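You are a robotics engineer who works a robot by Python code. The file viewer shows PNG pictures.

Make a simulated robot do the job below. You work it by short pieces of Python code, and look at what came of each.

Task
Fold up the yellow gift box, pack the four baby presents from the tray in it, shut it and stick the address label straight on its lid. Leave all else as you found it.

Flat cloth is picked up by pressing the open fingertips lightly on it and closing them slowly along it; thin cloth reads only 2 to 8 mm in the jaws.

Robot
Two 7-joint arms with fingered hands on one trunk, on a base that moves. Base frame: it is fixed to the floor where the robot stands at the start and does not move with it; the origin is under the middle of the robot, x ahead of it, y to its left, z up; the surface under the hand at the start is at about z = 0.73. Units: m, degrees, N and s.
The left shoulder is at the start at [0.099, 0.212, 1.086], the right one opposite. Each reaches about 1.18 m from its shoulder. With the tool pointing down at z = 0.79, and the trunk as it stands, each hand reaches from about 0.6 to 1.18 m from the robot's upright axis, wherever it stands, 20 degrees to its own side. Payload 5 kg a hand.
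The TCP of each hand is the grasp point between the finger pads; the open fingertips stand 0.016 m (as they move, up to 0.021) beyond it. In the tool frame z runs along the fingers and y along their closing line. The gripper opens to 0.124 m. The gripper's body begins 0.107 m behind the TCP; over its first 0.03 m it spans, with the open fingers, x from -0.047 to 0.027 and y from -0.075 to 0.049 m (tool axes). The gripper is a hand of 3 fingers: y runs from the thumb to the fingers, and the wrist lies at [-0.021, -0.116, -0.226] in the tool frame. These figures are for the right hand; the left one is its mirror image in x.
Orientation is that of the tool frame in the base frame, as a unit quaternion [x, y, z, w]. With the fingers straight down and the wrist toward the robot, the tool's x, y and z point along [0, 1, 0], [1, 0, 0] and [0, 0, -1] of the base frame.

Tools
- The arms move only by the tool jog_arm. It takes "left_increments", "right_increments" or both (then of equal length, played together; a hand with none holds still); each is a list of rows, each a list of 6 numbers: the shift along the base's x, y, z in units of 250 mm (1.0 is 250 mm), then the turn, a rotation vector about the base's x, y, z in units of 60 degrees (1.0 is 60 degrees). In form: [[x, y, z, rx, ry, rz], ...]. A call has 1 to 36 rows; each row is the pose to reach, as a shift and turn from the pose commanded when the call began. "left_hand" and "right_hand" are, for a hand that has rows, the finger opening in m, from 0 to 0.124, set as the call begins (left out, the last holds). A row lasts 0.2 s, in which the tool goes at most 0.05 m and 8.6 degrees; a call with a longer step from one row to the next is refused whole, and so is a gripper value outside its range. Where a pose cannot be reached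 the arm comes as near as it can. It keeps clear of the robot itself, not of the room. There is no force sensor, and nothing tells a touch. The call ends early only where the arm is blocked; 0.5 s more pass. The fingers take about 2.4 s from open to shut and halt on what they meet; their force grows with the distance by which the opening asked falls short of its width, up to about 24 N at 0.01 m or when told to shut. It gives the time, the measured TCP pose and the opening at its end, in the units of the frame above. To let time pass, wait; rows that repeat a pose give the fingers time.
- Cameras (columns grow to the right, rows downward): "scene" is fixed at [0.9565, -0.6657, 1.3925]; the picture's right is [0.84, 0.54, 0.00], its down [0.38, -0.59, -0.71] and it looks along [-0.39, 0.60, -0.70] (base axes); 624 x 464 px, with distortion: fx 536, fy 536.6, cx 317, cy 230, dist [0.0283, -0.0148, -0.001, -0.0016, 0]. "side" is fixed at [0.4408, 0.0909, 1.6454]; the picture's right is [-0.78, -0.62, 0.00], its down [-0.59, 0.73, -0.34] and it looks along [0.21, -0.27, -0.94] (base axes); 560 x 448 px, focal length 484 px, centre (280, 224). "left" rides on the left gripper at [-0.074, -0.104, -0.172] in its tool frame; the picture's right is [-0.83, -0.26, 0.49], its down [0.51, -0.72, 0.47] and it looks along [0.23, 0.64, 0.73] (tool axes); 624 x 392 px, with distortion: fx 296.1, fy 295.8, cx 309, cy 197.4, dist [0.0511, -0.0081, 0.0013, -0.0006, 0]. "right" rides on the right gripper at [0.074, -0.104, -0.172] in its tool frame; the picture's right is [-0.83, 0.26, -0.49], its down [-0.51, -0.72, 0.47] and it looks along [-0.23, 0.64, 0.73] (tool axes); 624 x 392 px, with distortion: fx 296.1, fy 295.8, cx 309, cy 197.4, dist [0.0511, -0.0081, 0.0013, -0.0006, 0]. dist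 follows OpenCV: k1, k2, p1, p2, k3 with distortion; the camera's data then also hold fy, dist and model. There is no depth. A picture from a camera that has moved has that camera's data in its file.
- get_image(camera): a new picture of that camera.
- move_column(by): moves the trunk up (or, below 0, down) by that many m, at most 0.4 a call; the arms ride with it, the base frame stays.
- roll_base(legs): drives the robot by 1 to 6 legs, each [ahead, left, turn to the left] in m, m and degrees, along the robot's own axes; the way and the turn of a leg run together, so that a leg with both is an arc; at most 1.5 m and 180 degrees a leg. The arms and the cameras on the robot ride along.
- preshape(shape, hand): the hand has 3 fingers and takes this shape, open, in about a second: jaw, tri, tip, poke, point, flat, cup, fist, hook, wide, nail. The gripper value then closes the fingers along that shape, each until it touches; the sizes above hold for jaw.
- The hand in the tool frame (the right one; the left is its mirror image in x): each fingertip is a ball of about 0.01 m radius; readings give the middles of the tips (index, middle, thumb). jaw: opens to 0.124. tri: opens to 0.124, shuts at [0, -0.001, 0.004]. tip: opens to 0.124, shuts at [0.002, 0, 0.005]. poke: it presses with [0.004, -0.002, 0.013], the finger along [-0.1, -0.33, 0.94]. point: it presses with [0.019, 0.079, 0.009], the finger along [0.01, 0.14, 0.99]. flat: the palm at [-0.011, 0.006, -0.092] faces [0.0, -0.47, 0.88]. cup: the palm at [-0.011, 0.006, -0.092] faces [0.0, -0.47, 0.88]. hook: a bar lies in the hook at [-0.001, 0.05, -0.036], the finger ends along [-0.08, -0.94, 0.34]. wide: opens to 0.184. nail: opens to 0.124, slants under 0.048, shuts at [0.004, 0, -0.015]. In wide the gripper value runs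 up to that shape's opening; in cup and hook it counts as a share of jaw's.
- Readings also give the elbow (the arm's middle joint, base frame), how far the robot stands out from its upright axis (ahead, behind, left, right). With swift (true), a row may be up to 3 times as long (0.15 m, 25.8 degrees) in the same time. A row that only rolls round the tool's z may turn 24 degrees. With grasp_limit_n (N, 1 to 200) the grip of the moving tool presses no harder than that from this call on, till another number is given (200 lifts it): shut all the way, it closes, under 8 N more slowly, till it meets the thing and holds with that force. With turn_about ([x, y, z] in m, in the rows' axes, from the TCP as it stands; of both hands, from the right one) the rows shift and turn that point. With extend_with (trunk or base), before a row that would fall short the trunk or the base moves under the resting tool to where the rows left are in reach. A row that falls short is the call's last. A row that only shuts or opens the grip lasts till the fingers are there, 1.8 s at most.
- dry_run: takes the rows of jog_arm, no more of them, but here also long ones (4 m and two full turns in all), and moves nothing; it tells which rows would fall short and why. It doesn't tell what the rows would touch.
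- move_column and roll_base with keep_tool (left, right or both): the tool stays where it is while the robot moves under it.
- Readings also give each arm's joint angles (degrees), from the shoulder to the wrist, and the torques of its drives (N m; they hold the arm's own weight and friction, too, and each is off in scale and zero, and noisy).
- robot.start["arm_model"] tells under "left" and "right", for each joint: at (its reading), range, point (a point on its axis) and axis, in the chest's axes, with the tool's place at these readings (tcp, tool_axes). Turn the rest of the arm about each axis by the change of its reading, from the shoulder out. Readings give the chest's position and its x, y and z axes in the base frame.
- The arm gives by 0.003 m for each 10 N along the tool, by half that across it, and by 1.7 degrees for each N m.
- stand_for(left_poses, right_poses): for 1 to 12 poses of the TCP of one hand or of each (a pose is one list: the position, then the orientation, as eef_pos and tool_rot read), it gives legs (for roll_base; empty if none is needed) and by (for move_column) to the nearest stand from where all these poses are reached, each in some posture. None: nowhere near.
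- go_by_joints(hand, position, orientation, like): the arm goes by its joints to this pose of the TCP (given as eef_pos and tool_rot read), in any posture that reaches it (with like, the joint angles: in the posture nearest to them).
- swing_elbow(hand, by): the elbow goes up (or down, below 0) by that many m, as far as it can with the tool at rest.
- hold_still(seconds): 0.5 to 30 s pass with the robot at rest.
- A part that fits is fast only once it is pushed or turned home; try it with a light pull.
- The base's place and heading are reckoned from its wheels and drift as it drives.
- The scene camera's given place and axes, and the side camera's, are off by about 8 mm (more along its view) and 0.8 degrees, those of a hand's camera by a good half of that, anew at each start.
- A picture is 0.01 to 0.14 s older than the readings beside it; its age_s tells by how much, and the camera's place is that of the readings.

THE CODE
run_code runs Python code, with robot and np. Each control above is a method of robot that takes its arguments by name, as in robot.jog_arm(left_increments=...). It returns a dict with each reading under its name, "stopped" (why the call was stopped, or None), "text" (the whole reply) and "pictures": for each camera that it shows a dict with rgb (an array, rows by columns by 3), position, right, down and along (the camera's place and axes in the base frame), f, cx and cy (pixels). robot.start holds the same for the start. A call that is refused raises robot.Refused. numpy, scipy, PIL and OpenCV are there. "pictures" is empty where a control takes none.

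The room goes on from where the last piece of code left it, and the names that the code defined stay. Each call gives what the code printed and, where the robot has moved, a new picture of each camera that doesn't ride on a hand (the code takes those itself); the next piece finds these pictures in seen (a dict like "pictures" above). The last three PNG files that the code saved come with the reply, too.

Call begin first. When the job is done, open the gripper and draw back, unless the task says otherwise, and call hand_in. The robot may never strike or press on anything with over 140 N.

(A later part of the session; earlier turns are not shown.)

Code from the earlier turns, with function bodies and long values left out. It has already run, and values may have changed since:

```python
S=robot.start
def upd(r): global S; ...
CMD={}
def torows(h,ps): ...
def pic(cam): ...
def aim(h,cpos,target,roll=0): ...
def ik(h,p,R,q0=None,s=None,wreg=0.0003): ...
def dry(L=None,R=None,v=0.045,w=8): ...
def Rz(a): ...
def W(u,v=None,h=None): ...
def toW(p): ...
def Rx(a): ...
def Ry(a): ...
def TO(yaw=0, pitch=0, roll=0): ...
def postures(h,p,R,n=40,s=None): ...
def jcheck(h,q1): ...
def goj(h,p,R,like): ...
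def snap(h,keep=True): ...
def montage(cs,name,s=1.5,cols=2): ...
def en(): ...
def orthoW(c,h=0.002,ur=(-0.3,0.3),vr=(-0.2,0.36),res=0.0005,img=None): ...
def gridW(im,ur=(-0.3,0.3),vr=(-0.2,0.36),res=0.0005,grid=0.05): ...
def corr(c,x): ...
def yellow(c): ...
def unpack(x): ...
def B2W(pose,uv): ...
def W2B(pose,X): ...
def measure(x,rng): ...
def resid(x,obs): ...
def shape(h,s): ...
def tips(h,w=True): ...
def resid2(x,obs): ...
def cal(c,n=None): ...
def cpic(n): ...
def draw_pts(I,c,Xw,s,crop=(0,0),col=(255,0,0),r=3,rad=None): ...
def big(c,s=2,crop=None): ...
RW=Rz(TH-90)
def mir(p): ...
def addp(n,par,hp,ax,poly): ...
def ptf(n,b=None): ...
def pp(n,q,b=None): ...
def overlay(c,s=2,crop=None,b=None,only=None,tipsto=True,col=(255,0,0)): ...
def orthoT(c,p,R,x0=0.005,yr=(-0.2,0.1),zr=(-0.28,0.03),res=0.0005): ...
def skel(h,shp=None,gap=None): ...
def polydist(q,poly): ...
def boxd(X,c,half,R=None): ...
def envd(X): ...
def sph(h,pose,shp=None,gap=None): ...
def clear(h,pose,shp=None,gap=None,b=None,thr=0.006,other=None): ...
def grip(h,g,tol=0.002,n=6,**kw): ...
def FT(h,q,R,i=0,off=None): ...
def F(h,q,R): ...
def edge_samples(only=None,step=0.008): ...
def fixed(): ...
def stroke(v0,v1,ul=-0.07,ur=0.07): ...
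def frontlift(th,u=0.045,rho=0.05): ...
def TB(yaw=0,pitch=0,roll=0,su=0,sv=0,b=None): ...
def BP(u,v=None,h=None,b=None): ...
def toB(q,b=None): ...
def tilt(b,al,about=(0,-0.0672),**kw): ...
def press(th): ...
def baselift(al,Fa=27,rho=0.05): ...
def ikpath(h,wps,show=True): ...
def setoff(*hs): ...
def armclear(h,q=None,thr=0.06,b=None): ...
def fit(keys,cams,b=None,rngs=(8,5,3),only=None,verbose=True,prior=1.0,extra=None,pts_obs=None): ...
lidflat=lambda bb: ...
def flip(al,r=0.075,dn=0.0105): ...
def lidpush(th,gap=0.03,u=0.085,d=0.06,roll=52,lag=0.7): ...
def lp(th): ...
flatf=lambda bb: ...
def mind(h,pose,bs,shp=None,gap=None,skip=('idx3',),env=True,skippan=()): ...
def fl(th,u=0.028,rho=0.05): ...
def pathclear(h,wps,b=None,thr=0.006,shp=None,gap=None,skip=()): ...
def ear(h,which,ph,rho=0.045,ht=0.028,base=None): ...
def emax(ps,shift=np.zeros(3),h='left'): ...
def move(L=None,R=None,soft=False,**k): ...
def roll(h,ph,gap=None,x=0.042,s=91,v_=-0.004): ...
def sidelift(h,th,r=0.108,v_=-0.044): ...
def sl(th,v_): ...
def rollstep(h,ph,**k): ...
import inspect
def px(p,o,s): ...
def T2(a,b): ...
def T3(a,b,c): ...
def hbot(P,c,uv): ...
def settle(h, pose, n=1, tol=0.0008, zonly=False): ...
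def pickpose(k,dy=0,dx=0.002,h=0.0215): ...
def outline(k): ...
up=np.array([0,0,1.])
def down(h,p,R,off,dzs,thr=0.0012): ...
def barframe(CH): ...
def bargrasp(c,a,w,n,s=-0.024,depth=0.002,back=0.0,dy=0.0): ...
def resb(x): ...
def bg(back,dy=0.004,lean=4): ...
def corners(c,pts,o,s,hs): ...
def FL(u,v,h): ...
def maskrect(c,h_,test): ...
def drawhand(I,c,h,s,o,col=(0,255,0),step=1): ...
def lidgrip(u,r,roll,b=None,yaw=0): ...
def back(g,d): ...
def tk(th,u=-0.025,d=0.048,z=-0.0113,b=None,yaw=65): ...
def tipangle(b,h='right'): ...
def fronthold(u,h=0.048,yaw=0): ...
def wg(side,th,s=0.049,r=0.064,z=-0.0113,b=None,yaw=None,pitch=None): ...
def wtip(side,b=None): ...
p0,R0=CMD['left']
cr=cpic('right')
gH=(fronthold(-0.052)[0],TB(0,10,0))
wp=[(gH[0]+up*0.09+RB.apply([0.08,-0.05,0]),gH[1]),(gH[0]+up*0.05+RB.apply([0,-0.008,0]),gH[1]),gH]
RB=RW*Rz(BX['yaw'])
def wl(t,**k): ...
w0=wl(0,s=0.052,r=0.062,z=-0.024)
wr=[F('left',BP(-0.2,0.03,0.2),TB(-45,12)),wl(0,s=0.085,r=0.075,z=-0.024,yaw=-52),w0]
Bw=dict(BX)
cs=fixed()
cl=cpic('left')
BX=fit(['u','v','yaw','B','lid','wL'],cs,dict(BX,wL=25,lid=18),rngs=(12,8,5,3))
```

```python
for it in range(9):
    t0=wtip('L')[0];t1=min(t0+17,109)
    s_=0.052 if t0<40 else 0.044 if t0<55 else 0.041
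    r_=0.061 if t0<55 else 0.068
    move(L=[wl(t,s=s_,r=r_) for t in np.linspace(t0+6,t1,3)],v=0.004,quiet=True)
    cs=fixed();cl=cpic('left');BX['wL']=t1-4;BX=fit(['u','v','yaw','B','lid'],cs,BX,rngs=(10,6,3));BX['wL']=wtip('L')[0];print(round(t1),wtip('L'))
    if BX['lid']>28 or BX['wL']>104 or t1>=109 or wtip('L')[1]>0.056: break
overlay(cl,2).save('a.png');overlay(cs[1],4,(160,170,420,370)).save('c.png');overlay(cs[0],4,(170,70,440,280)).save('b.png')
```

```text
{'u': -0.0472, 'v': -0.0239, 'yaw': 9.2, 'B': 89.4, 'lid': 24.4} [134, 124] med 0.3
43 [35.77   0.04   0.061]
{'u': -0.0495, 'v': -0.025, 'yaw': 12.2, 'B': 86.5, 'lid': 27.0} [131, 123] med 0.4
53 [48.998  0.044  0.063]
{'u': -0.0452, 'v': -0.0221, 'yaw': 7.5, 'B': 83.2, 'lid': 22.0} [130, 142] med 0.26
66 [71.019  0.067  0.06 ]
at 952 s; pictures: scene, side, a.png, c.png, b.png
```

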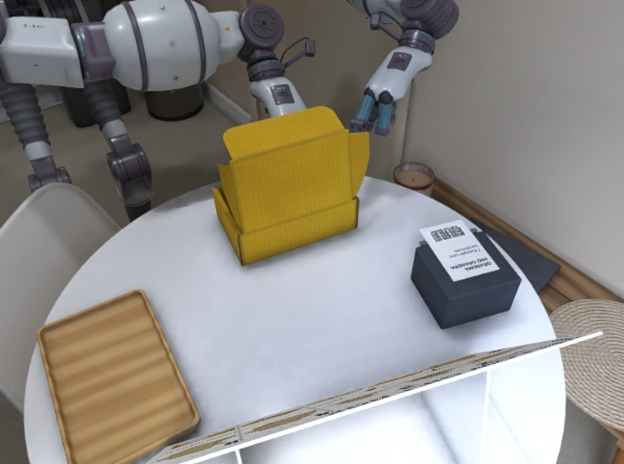

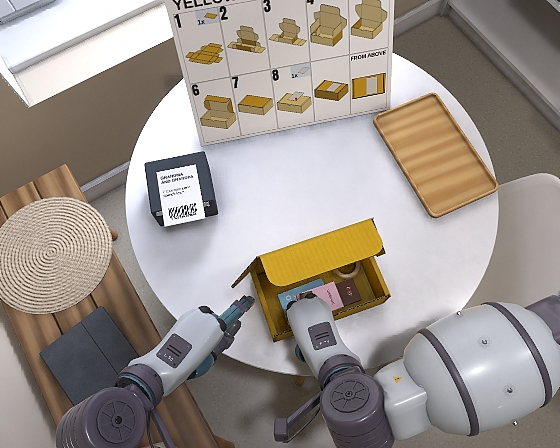

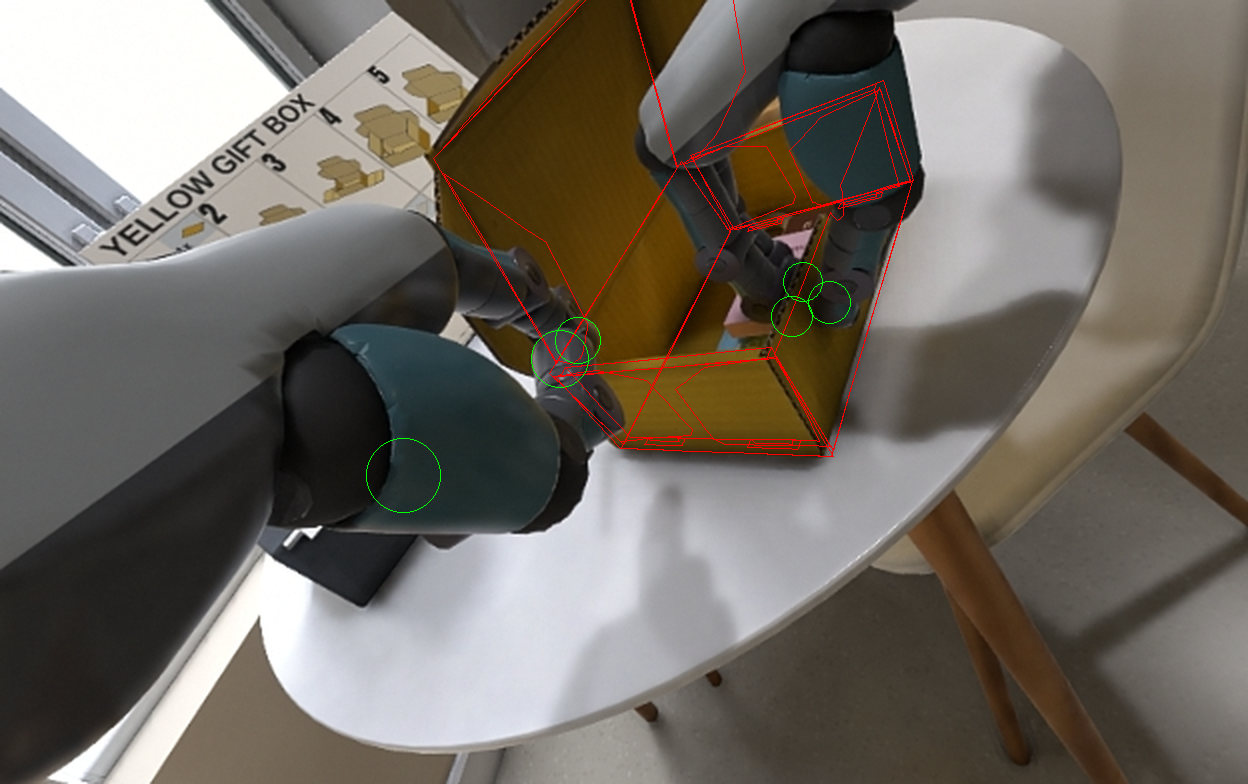

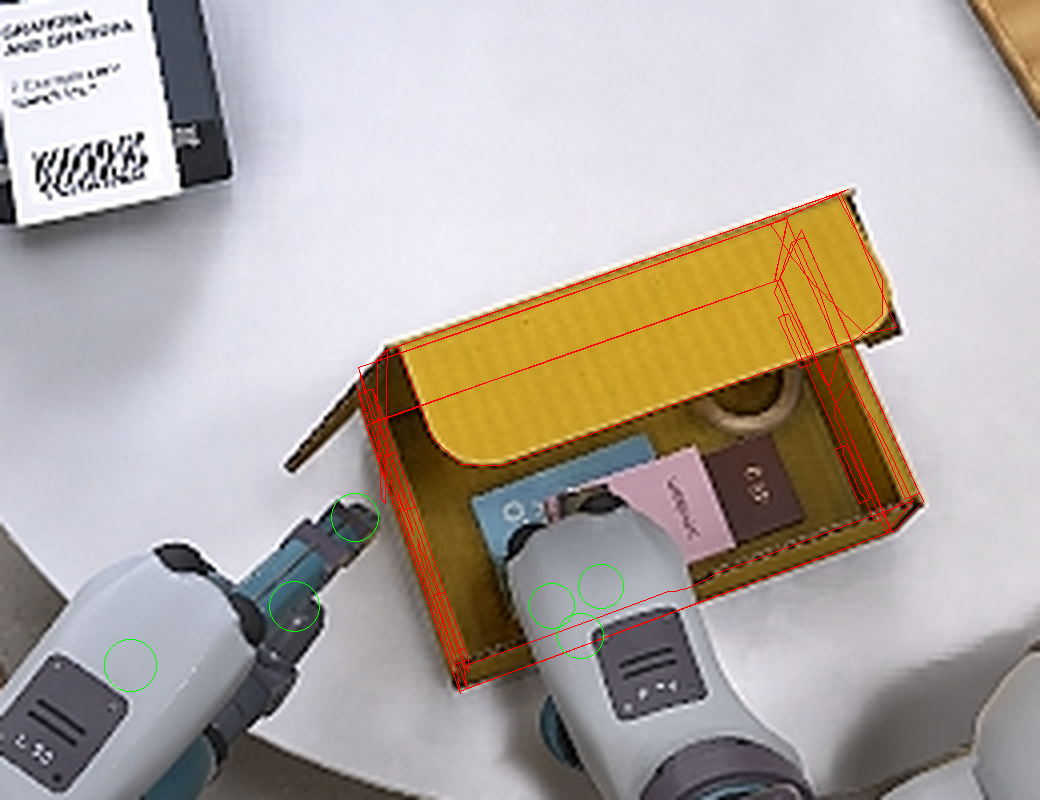

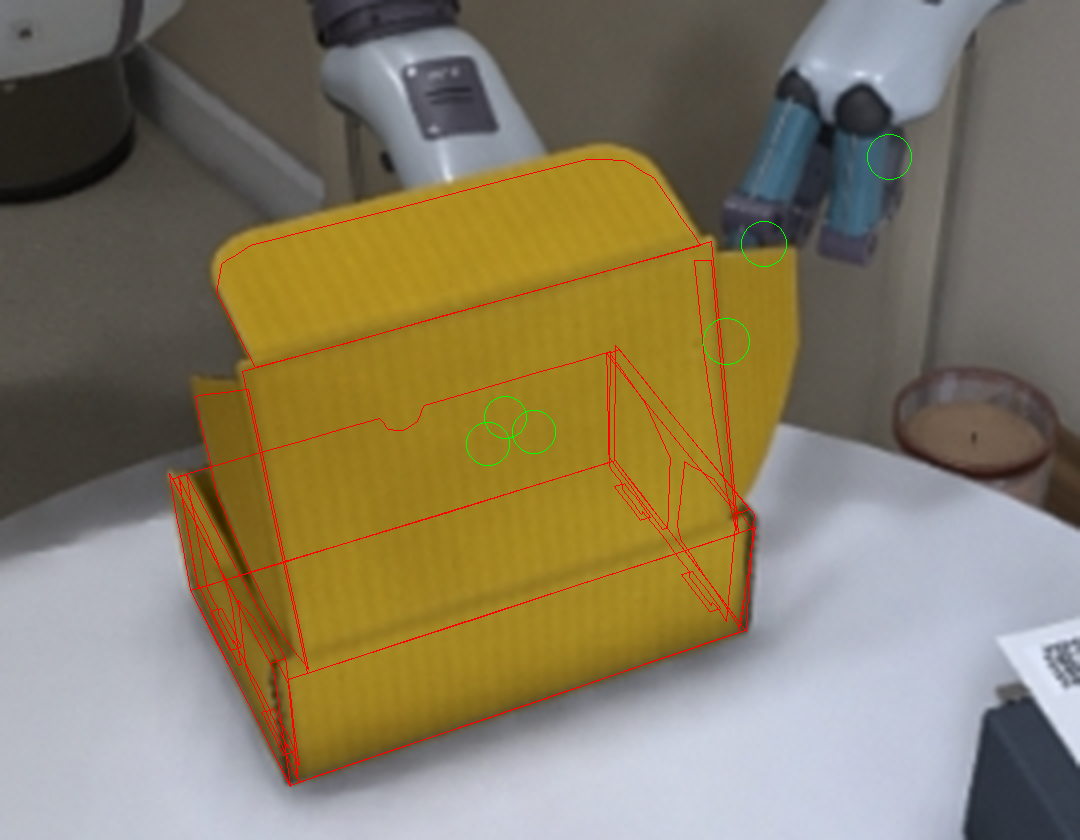

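```python
p0,R0=CMD['left']
move(L=[(p0+RB.apply([-0.075,-0.005,0.005]),R0)],v=0.015,quiet=True)
cs=fixed();cl=cpic('left');BX=fit(['u','v','yaw','B','lid','wL','wR','tuck'],cs,dict(BX,wL=33,B=91,lid=12),rngs=(12,8,5,3));RB=RW*Rz(BX['yaw'])
overlay(cs[1],4,(160,170,420,370)).save('c.png');overlay(cs[0],4,(170,70,440,280)).save('b.png')
Bw=dict(BX);t0=BX['wL']
wr=[wl(t0-10,s=0.08,r=0.07,z=-0.03,b=Bw,yaw=-62),wl(t0,s=0.044,r=0.064,z=-0.022,b=Bw,yaw=-65)]
print(pathclear('left',wr,thr=0.012));ikpath('left',wr)
```

```text
{'u': -0.0453, 'v': -0.0222, 'yaw': 7.1, 'B': 91.2, 'lid': 10.0, 'wL': 27.0, 'wR': 81.8, 'tuck': 64.6} [174, 126] med 0.25
{'wL': ('idx3', 10.1, 0.92)}
   [ 80.  47. -34.  48. 106. -82. -82.] 0.0 0.0 [-0.25 -0.49  0.32] {}
   [ 79.  47. -34.  52. 106. -82. -81.] 0.0 0.0 [-0.24 -0.49  0.31] {}
at 953 s; pictures: scene, side, c.png, b.png
```

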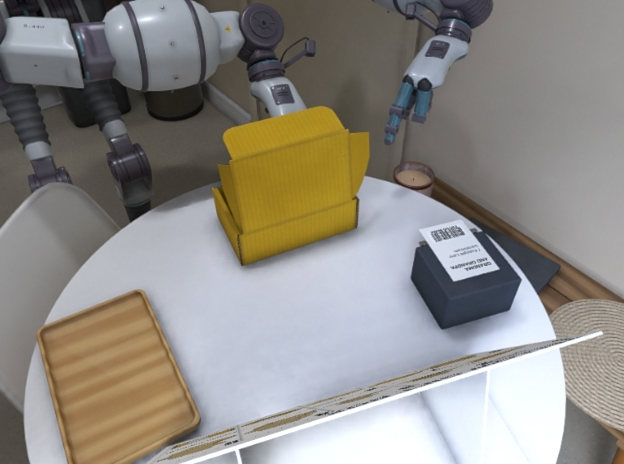

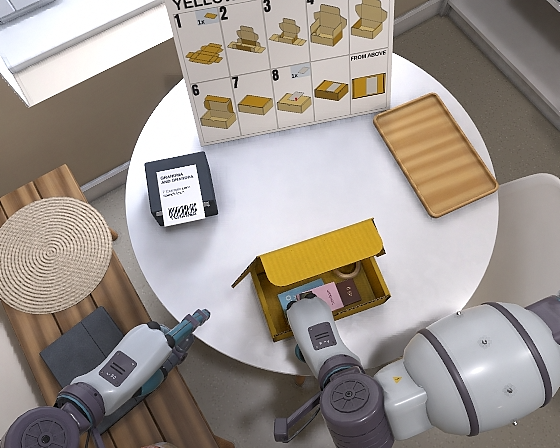

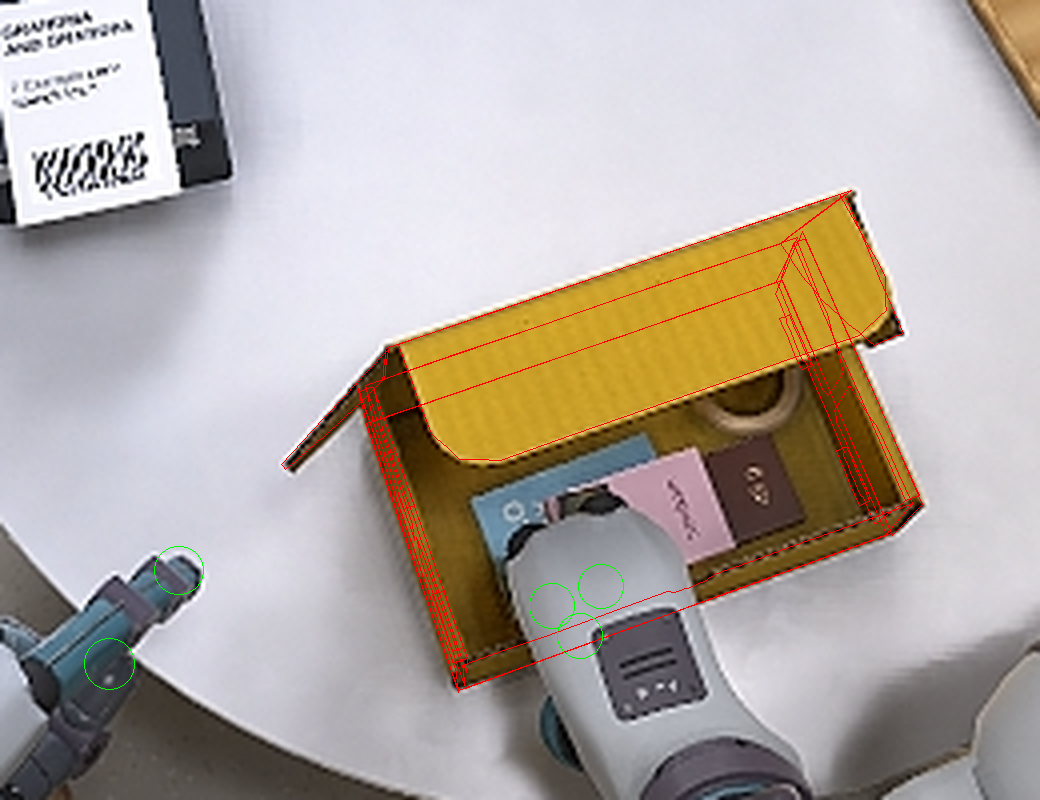

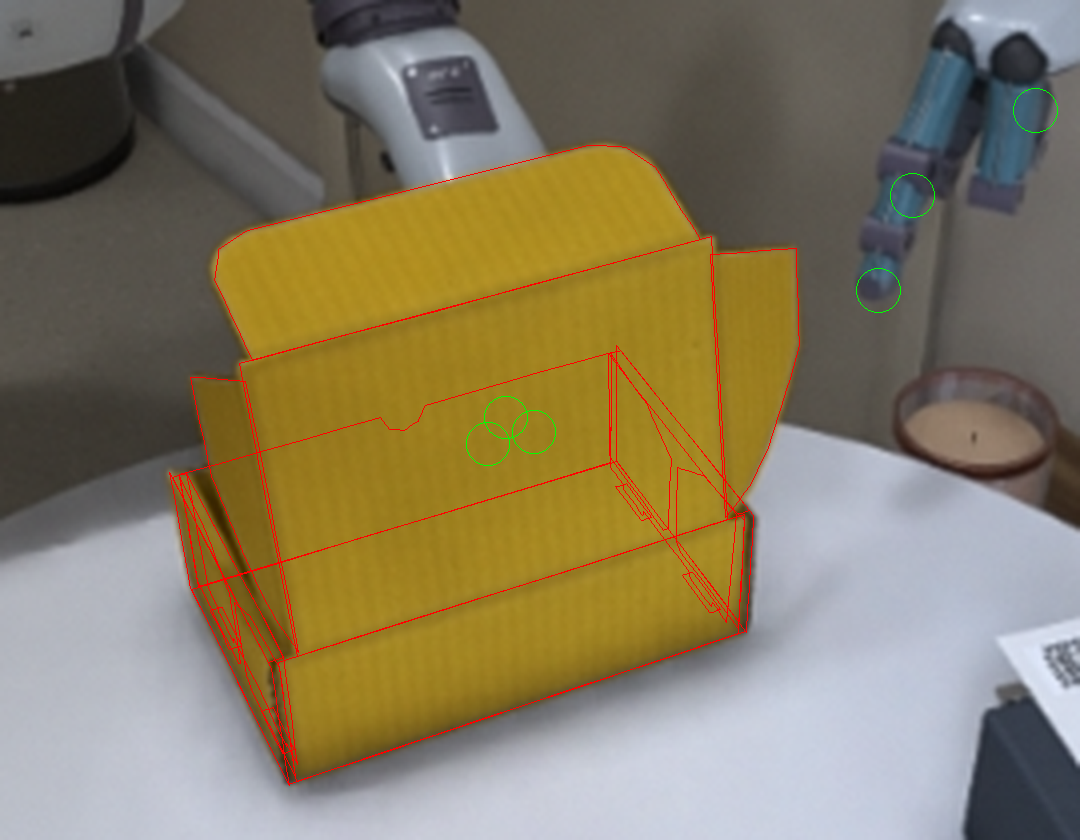

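```python
move(L=[(CMD['left'][0]+RB.apply([0,0.04,0]),CMD['left'][1])]+wr,v=0.01,quiet=True)
for t1,dl0,dl1 in((60,0,5),(85,5,3),(104,3,0)):
    move(L=[wl(t,s=0.045,r=0.064,yaw=-65,b=dict(Bw,lid=Bw['lid']+dl0+(dl1-dl0)*(k+1)/5)) for k,t in enumerate(np.linspace(t0+4,t1,5))],v=0.005,quiet=True);t0=t1
    cs=fixed();BX=fit(['u','v','yaw','B','lid','wL'],cs,dict(BX,wL=t1-7),rngs=(10,6,3));print(t1,wtip('L'))
    if wtip('L')[1]>0.055: break
cl=cpic('left')
overlay(cl,2).save('a.png');overlay(cs[1],4,(160,170,420,370)).save('c.png');overlay(cs[0],4,(170,70,440,280)).save('b.png')
```

```text
{'u': -0.0434, 'v': -0.0239, 'yaw': 5.1, 'B': 91.5, 'lid': 13.9, 'wL': 59.3} [158, 154] med 0.33
60 [59.133  0.045  0.064]
{'u': -0.0416, 'v': -0.0243, 'yaw': 3.9, 'B': 90.8, 'lid': 14.5, 'wL': 78.0} [170, 164] med 0.27
85 [84.813  0.048  0.069]
{'u': -0.039, 'v': -0.0264, 'yaw': 1.8, 'B': 90.6, 'lid': 13.4, 'wL': 97.0} [173, 142] med 0.34
104 [97.883  0.046  0.069]
at 962 s; pictures: scene, side, a.png, c.png, b.png
```

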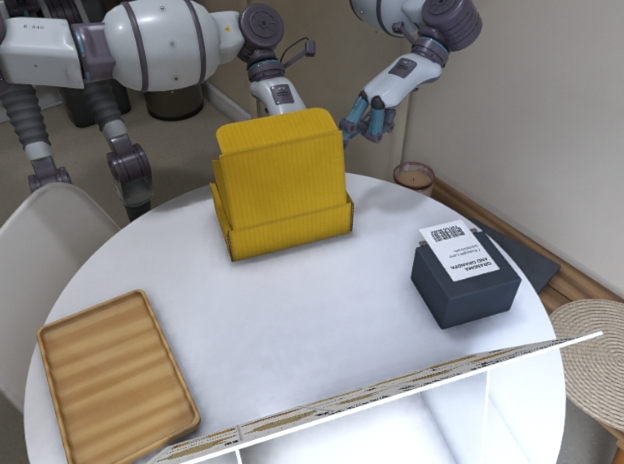

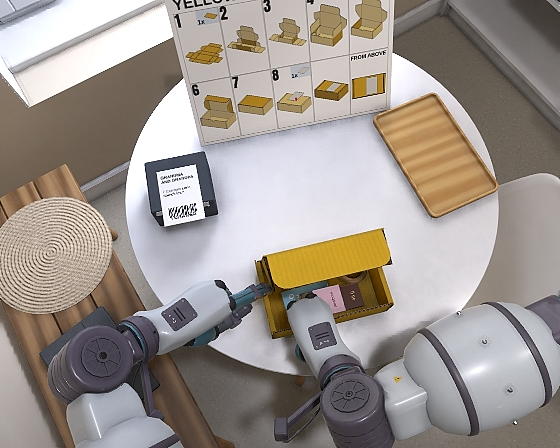

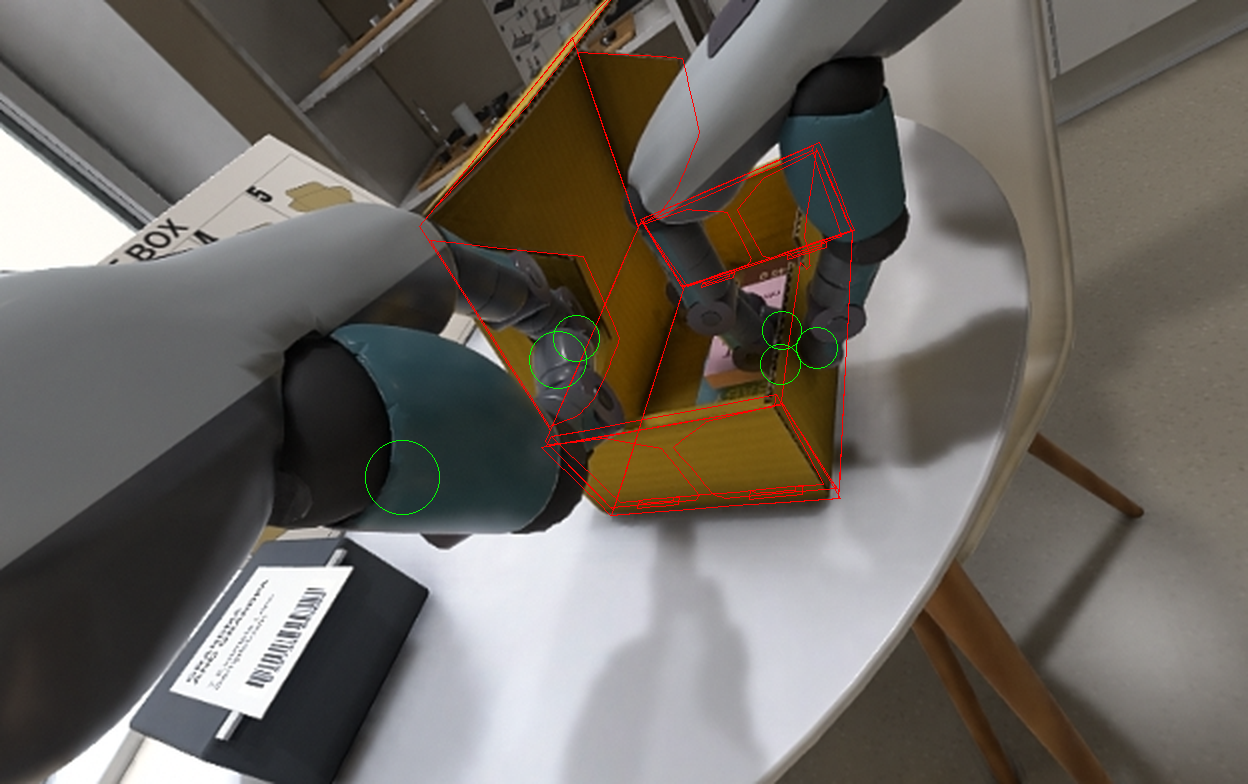

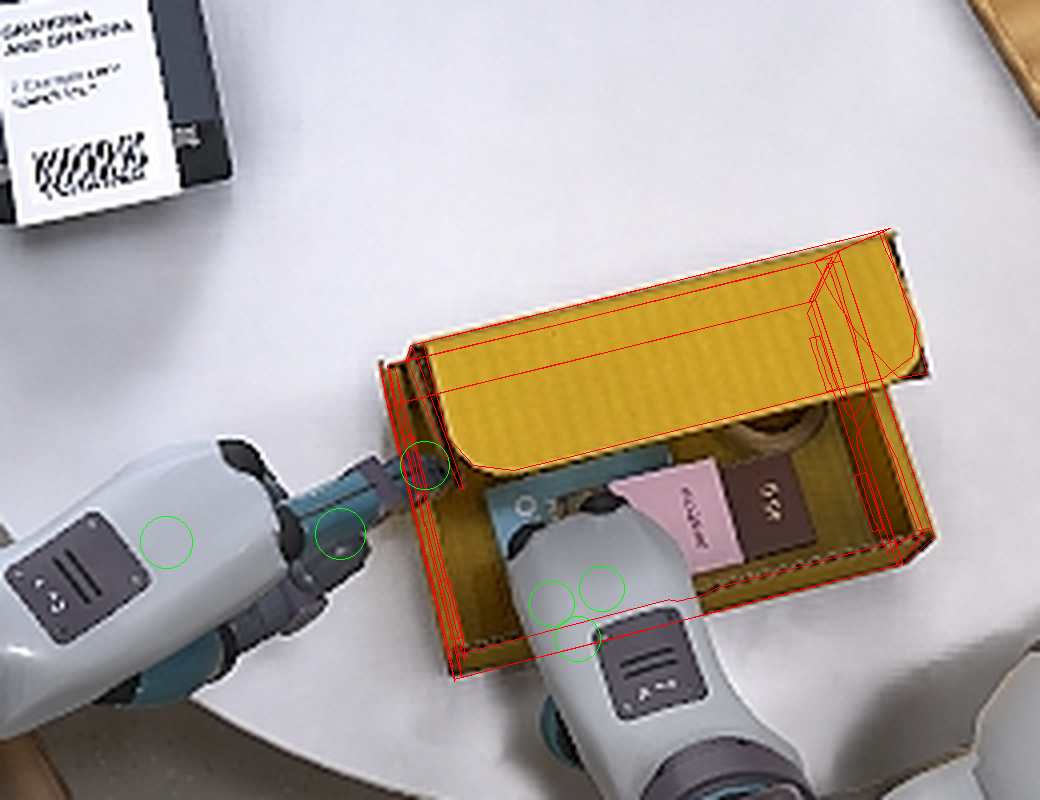

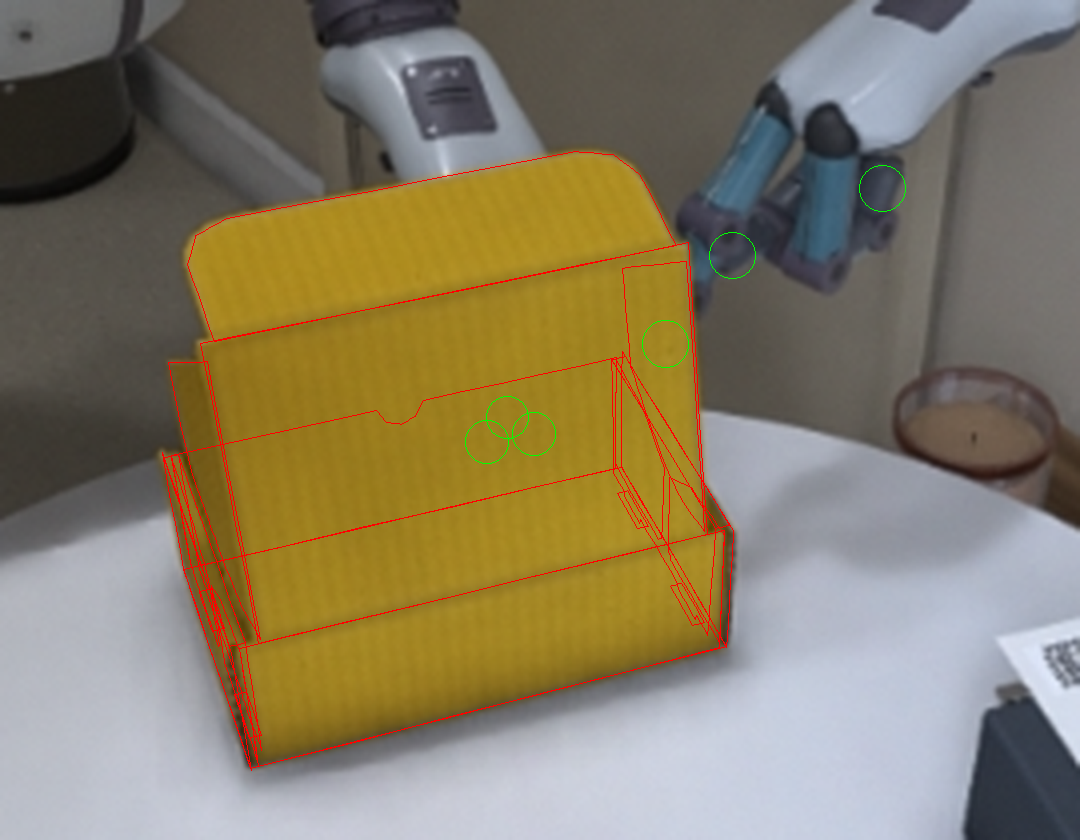

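```python
move(L=[wl(107,s=0.045,r=0.068,yaw=-65)],v=0.003,quiet=True);upd(robot.hold_still(seconds=3))
cs=fixed();BX=fit(['u','v','yaw','B','lid'],cs,dict(BX,wL=105),rngs=(6,3));print(wtip('L'))
move(L=[wl(t,s=0.045,r=0.068,yaw=-65) for t in(95,85,75,65,55)],v=0.006,quiet=True)
p0,R0=CMD['left'];move(L=[(p0+RB.apply([-0.05,0.01,0.03]),R0)],v=0.02,quiet=True)
upd(robot.hold_still(seconds=2))
cs=fixed();cl=cpic('left');BX=fit(['u','v','yaw','B','lid','wR','tuck','wL'],cs,dict(BX,wL=77),rngs=(12,8,5,3));RB=RW*Rz(BX['yaw'])
overlay(cl,2).save('a.png');overlay(cs[1],4,(160,170,420,370)).save('c.png');overlay(cs[0],4,(170,70,440,280)).save('b.png')
```

```text
{'u': -0.0349, 'v': -0.0302, 'yaw': -2.5, 'B': 90.6, 'lid': 8.8} [183, 161] med 0.31
[101.749   0.052   0.067]
{'u': -0.0372, 'v': -0.0262, 'yaw': 1.2, 'B': 89.3, 'lid': 10.4, 'wR': 81.9, 'tuck': 63.1, 'wL': 77.0} [156, 167] med 0.2
at 972 s; pictures: scene, side, a.png, c.png, b.png
```

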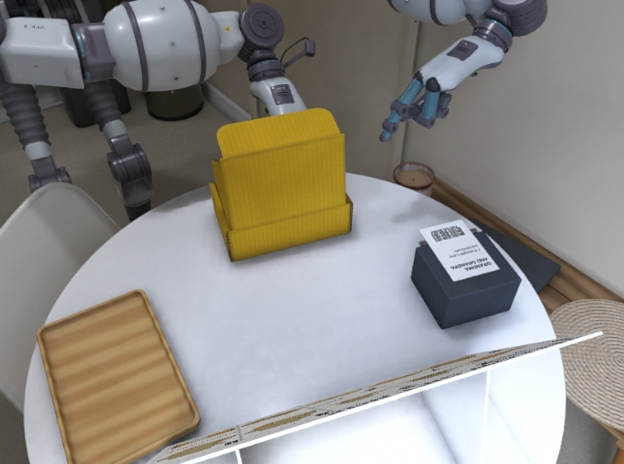

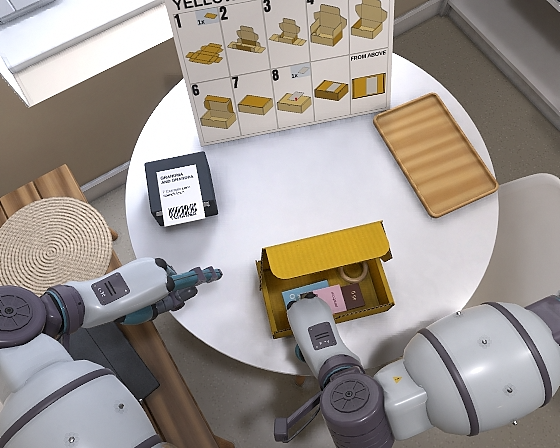

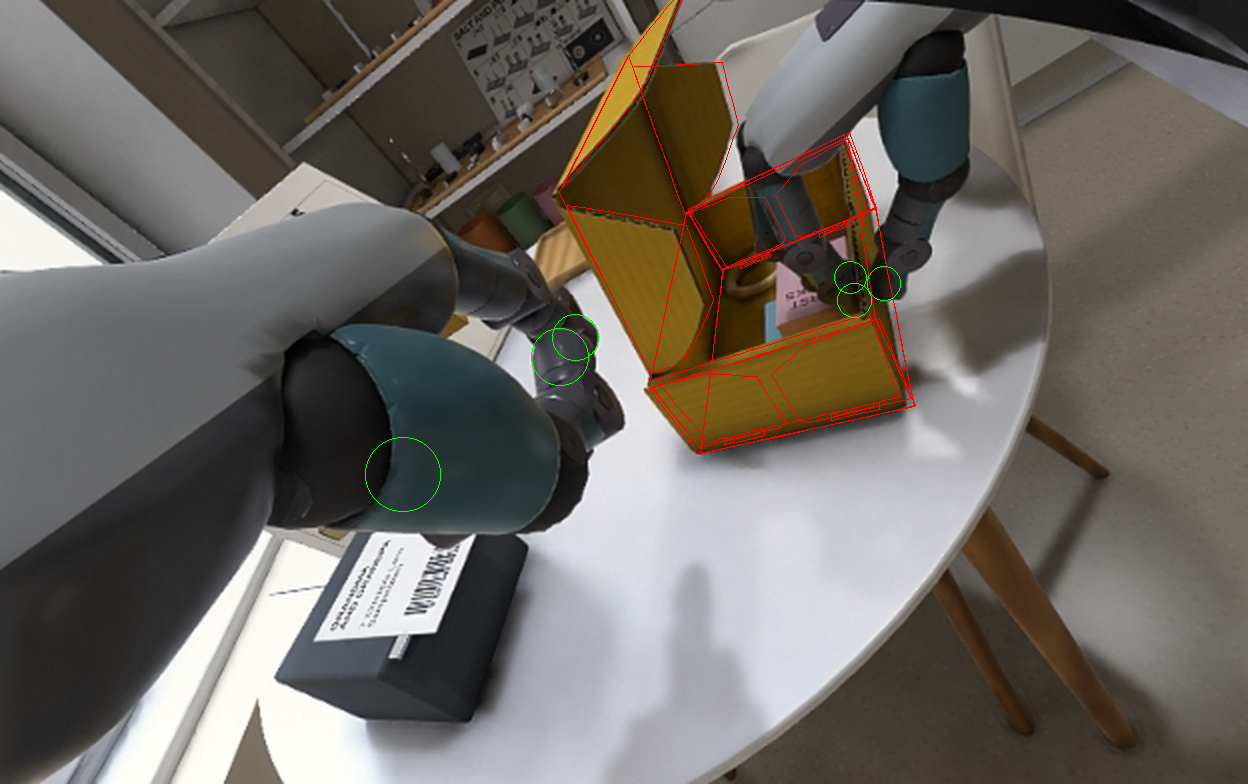

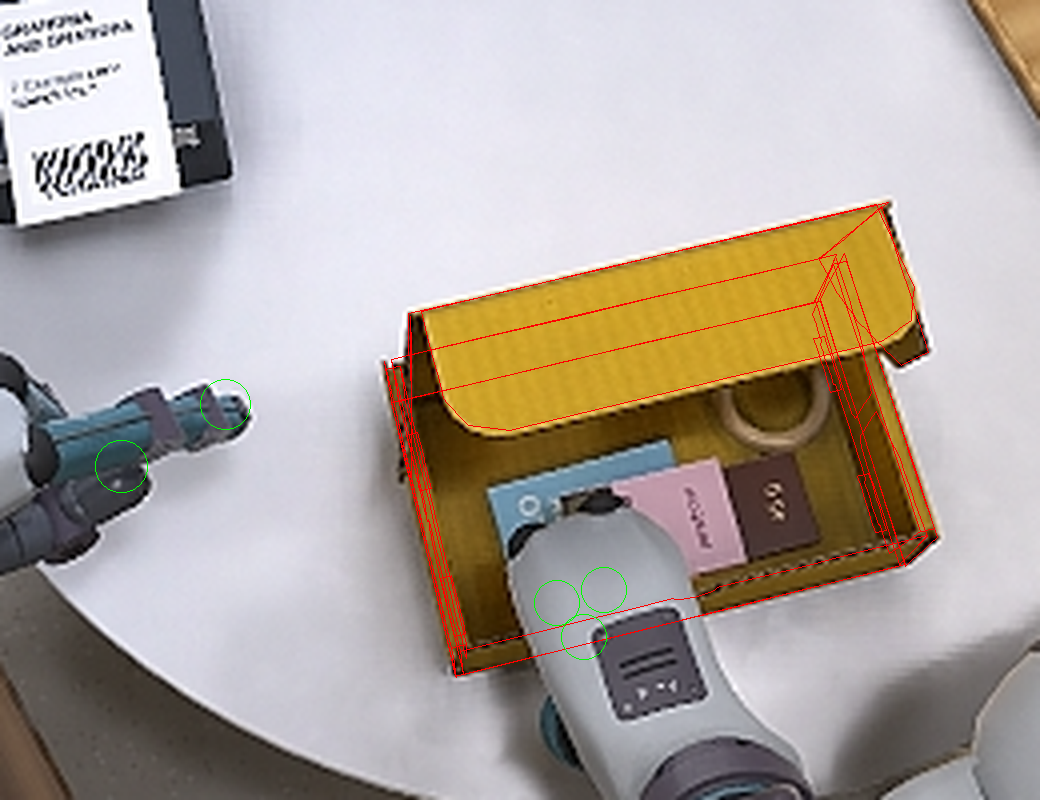

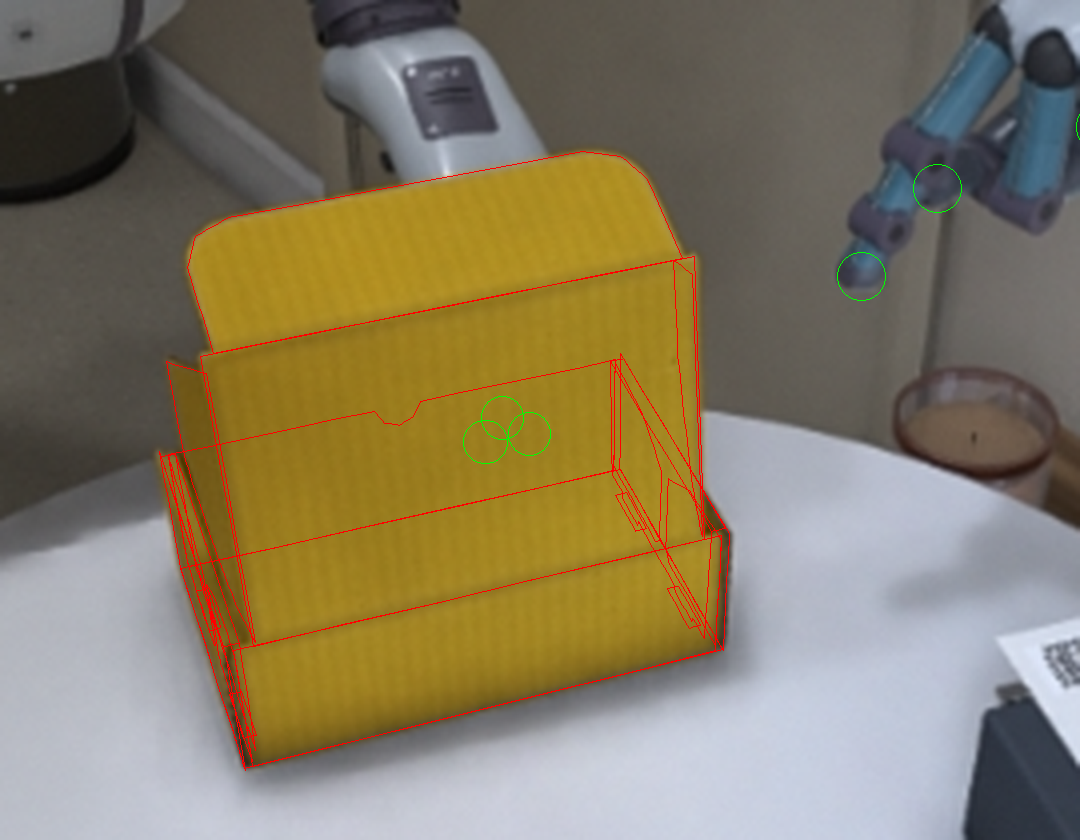

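```python
grip('right',0.022)
p0,R0=CMD['right']
move(R=[(p0+up*0.05+RB.apply([0,-0.008,0]),R0)],v=0.01,quiet=True)
move(R=[(p0+up*0.08+RB.apply([0.10,-0.05,0]),TB(25,5)),(W(BP(0.22,-0.06,0.15)),TB(60,10)),(W(BP(0.23,0.03,0.13)),TB(85,20))],v=0.025,w=5,quiet=True)
move(L=[F('left',BP(-0.2,-0.02,0.27),TB(-25,0))],v=0.025,quiet=True)
shape('left','jaw');upd(robot.hold_still(seconds=1));grip('left',0.04)
cs=fixed();cr=cpic('right');BX=fit(['u','v','yaw','B','lid','wR','tuck','wL'],cs,BX);BX=fit(['F'],cs+[cr],BX);RB=RW*Rz(BX['yaw'])
def corner(lid,th,d=0.04,u=0.0,lift=0.0,b=None,dist=None,fo=0.0):
    # left jaw: thumb on the tuck flap, fingers on the lid's outer face; lid = total tilt from upright
    b=dict(b or BX);b['lid']=lid+90-b['B'];b['tuck']=th
    ft=np.array(S['left_fingertips']);fi=(ft[0]+ft[1])/2;tb=ft[2];vec=fi-tb;D_=np.hypot(vec[1],vec[2])
    T=toB(pp('tuck',np.array([[u,0.2665+d,-0.0125]]),b)[0],b)
    rs=np.linspace(0.04,0.135,400);P=np.array([toB(x,b) for x in pp('lid',np.c_[np.full(400,u),0.1365+rs,np.full(400,-0.0113-fo)],b)])
    k=np.abs(np.linalg.norm(P-T,axis=1)-D_).argmin();e=P[k]-T
    pit=np.degrees(np.arctan2(e[2],e[1]))+np.degrees(np.arctan2(vec[2],vec[1]))
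    R=TB(0,pit,b=b)
    return (W(BP(T,b=b))-R.apply(tb)-R.apply([0,0,lift]),R),b,round(rs[k],3),round(pit,1)
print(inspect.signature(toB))
for l_,t_ in((10,63),(25,75),(45,76),(57,95),(60,108),(66,108)):
    g,b_,r_,pit=corner(l_,t_);print(l_,t_,r_,pit,clear('left',g,b=b_,thr=0.008),round(emax(g)[0],3));ikpath('left',[g])
overlay(cr,2).save('a.png')
```

```text
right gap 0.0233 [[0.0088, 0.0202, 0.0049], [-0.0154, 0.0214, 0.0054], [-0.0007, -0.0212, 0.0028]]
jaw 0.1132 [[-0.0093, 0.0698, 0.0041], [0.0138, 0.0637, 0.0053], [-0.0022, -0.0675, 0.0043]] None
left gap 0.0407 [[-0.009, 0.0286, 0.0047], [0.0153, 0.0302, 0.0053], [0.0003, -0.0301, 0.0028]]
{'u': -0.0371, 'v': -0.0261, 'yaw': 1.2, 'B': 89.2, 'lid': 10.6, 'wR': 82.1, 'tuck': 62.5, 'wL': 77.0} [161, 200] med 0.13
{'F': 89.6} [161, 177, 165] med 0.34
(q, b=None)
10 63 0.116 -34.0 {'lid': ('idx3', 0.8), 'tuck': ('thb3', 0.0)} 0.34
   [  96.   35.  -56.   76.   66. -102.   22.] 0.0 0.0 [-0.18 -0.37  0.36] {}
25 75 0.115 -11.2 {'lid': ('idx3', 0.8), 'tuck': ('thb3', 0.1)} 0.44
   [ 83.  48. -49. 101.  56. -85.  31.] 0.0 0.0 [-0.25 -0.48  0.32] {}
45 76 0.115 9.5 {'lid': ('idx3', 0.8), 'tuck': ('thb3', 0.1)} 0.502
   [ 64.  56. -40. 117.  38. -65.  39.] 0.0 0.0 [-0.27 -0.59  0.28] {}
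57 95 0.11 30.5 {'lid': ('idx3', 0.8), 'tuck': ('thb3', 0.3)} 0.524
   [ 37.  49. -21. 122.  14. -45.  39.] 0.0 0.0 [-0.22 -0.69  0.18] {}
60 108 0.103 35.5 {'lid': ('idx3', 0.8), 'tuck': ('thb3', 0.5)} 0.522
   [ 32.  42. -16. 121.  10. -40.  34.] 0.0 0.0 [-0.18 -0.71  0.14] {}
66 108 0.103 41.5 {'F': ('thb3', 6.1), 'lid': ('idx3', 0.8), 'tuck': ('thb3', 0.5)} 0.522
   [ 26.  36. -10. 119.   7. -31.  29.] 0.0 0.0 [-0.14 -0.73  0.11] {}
at 988 s; pictures: scene, side, a.png
```

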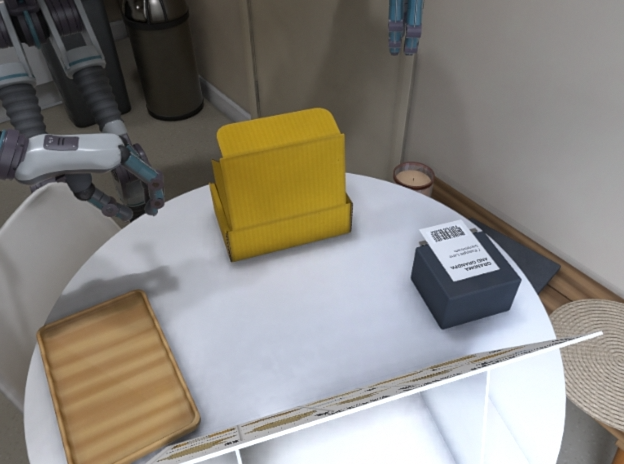

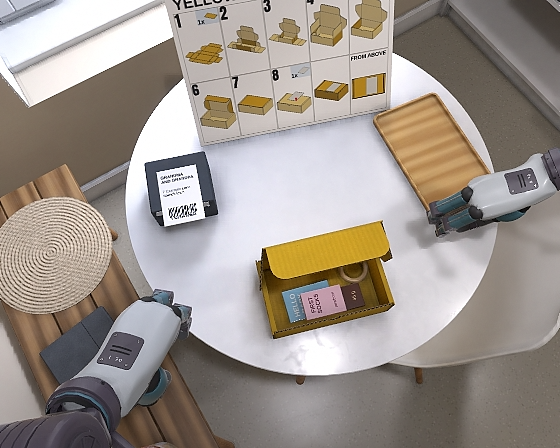

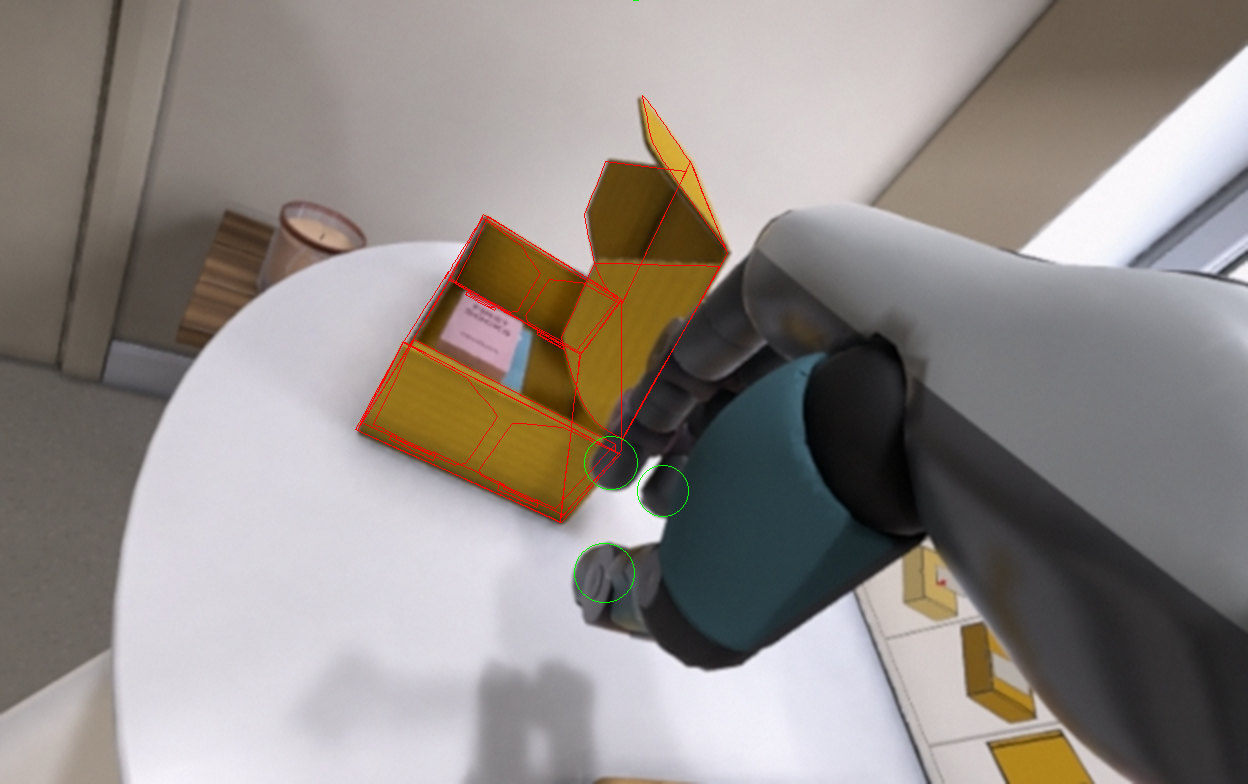

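```python
am=robot.start['arm_model']['left']
try: print([j['range'] for j in am['joints']])
except Exception as e: print(am.keys() if isinstance(am,dict) else am)
g0=corner(10,66,lift=0.0,fo=0.003)[0]
wp=[(W(BP(-0.06,0.0,0.30)),TB(-5,-15)),back(g0,0.05),back(g0,0.008)]
print(pathclear('left',wp,thr=0.012));ikpath('left',wp)
move(L=wp[:2],v=0.02,w=5,quiet=True);move(L=wp[2:],v=0.008,quiet=True);settle('left',wp[2])
move(L=[corner(l_,t_)[0] for l_,t_ in((10,68),(15,72),(20,74),(25,75),(30,75),(35,75))],v=0.004,w=2.5,quiet=True)
cs=fixed();cr=cpic('right');cl=cpic('left');BX=fit(['u','v','yaw','B','lid','wR','tuck'],cs+[cr],dict(BX,lid=34,tuck=74),rngs=(10,6,3))
overlay(cr,3,(140,40,400,290)).save('a.png');overlay(cs[1],4,(190,170,450,370)).save('c.png');overlay(cs[0],4,(160,70,420,280)).save('b.png')
```

```text
dict_keys(['at', 'range', 'point', 'axis', 'slides', 'tcp', 'tool_axes'])
{'lid': ('idx3', 8.3, 0.97), 'tuck': ('thb3', 5.1, 0.97)}
   [ 94.  50. -48.  95.  67. -93.  19.] 0.0 0.0 [-0.26 -0.47  0.38] {}
   [  98.   35.  -55.   78.   65. -100.   22.] 0.0 0.0 [-0.19 -0.37  0.38] {}
   [ 95.  38. -55.  82.  64. -98.  24.] 0.0 0.0 [-0.2  -0.39  0.36] {}
left at [-0.037   0.0146  0.2157] target [-0.0377  0.0154  0.2162]
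{'u': -0.0374, 'v': -0.0428, 'yaw': 2.4, 'B': 90.8, 'lid': 23.1, 'wR': 71.1, 'tuck': 88.8} [138, 77, 191] med 0.33
at 1000 s; pictures: scene, side, a.png, c.png, b.png
```

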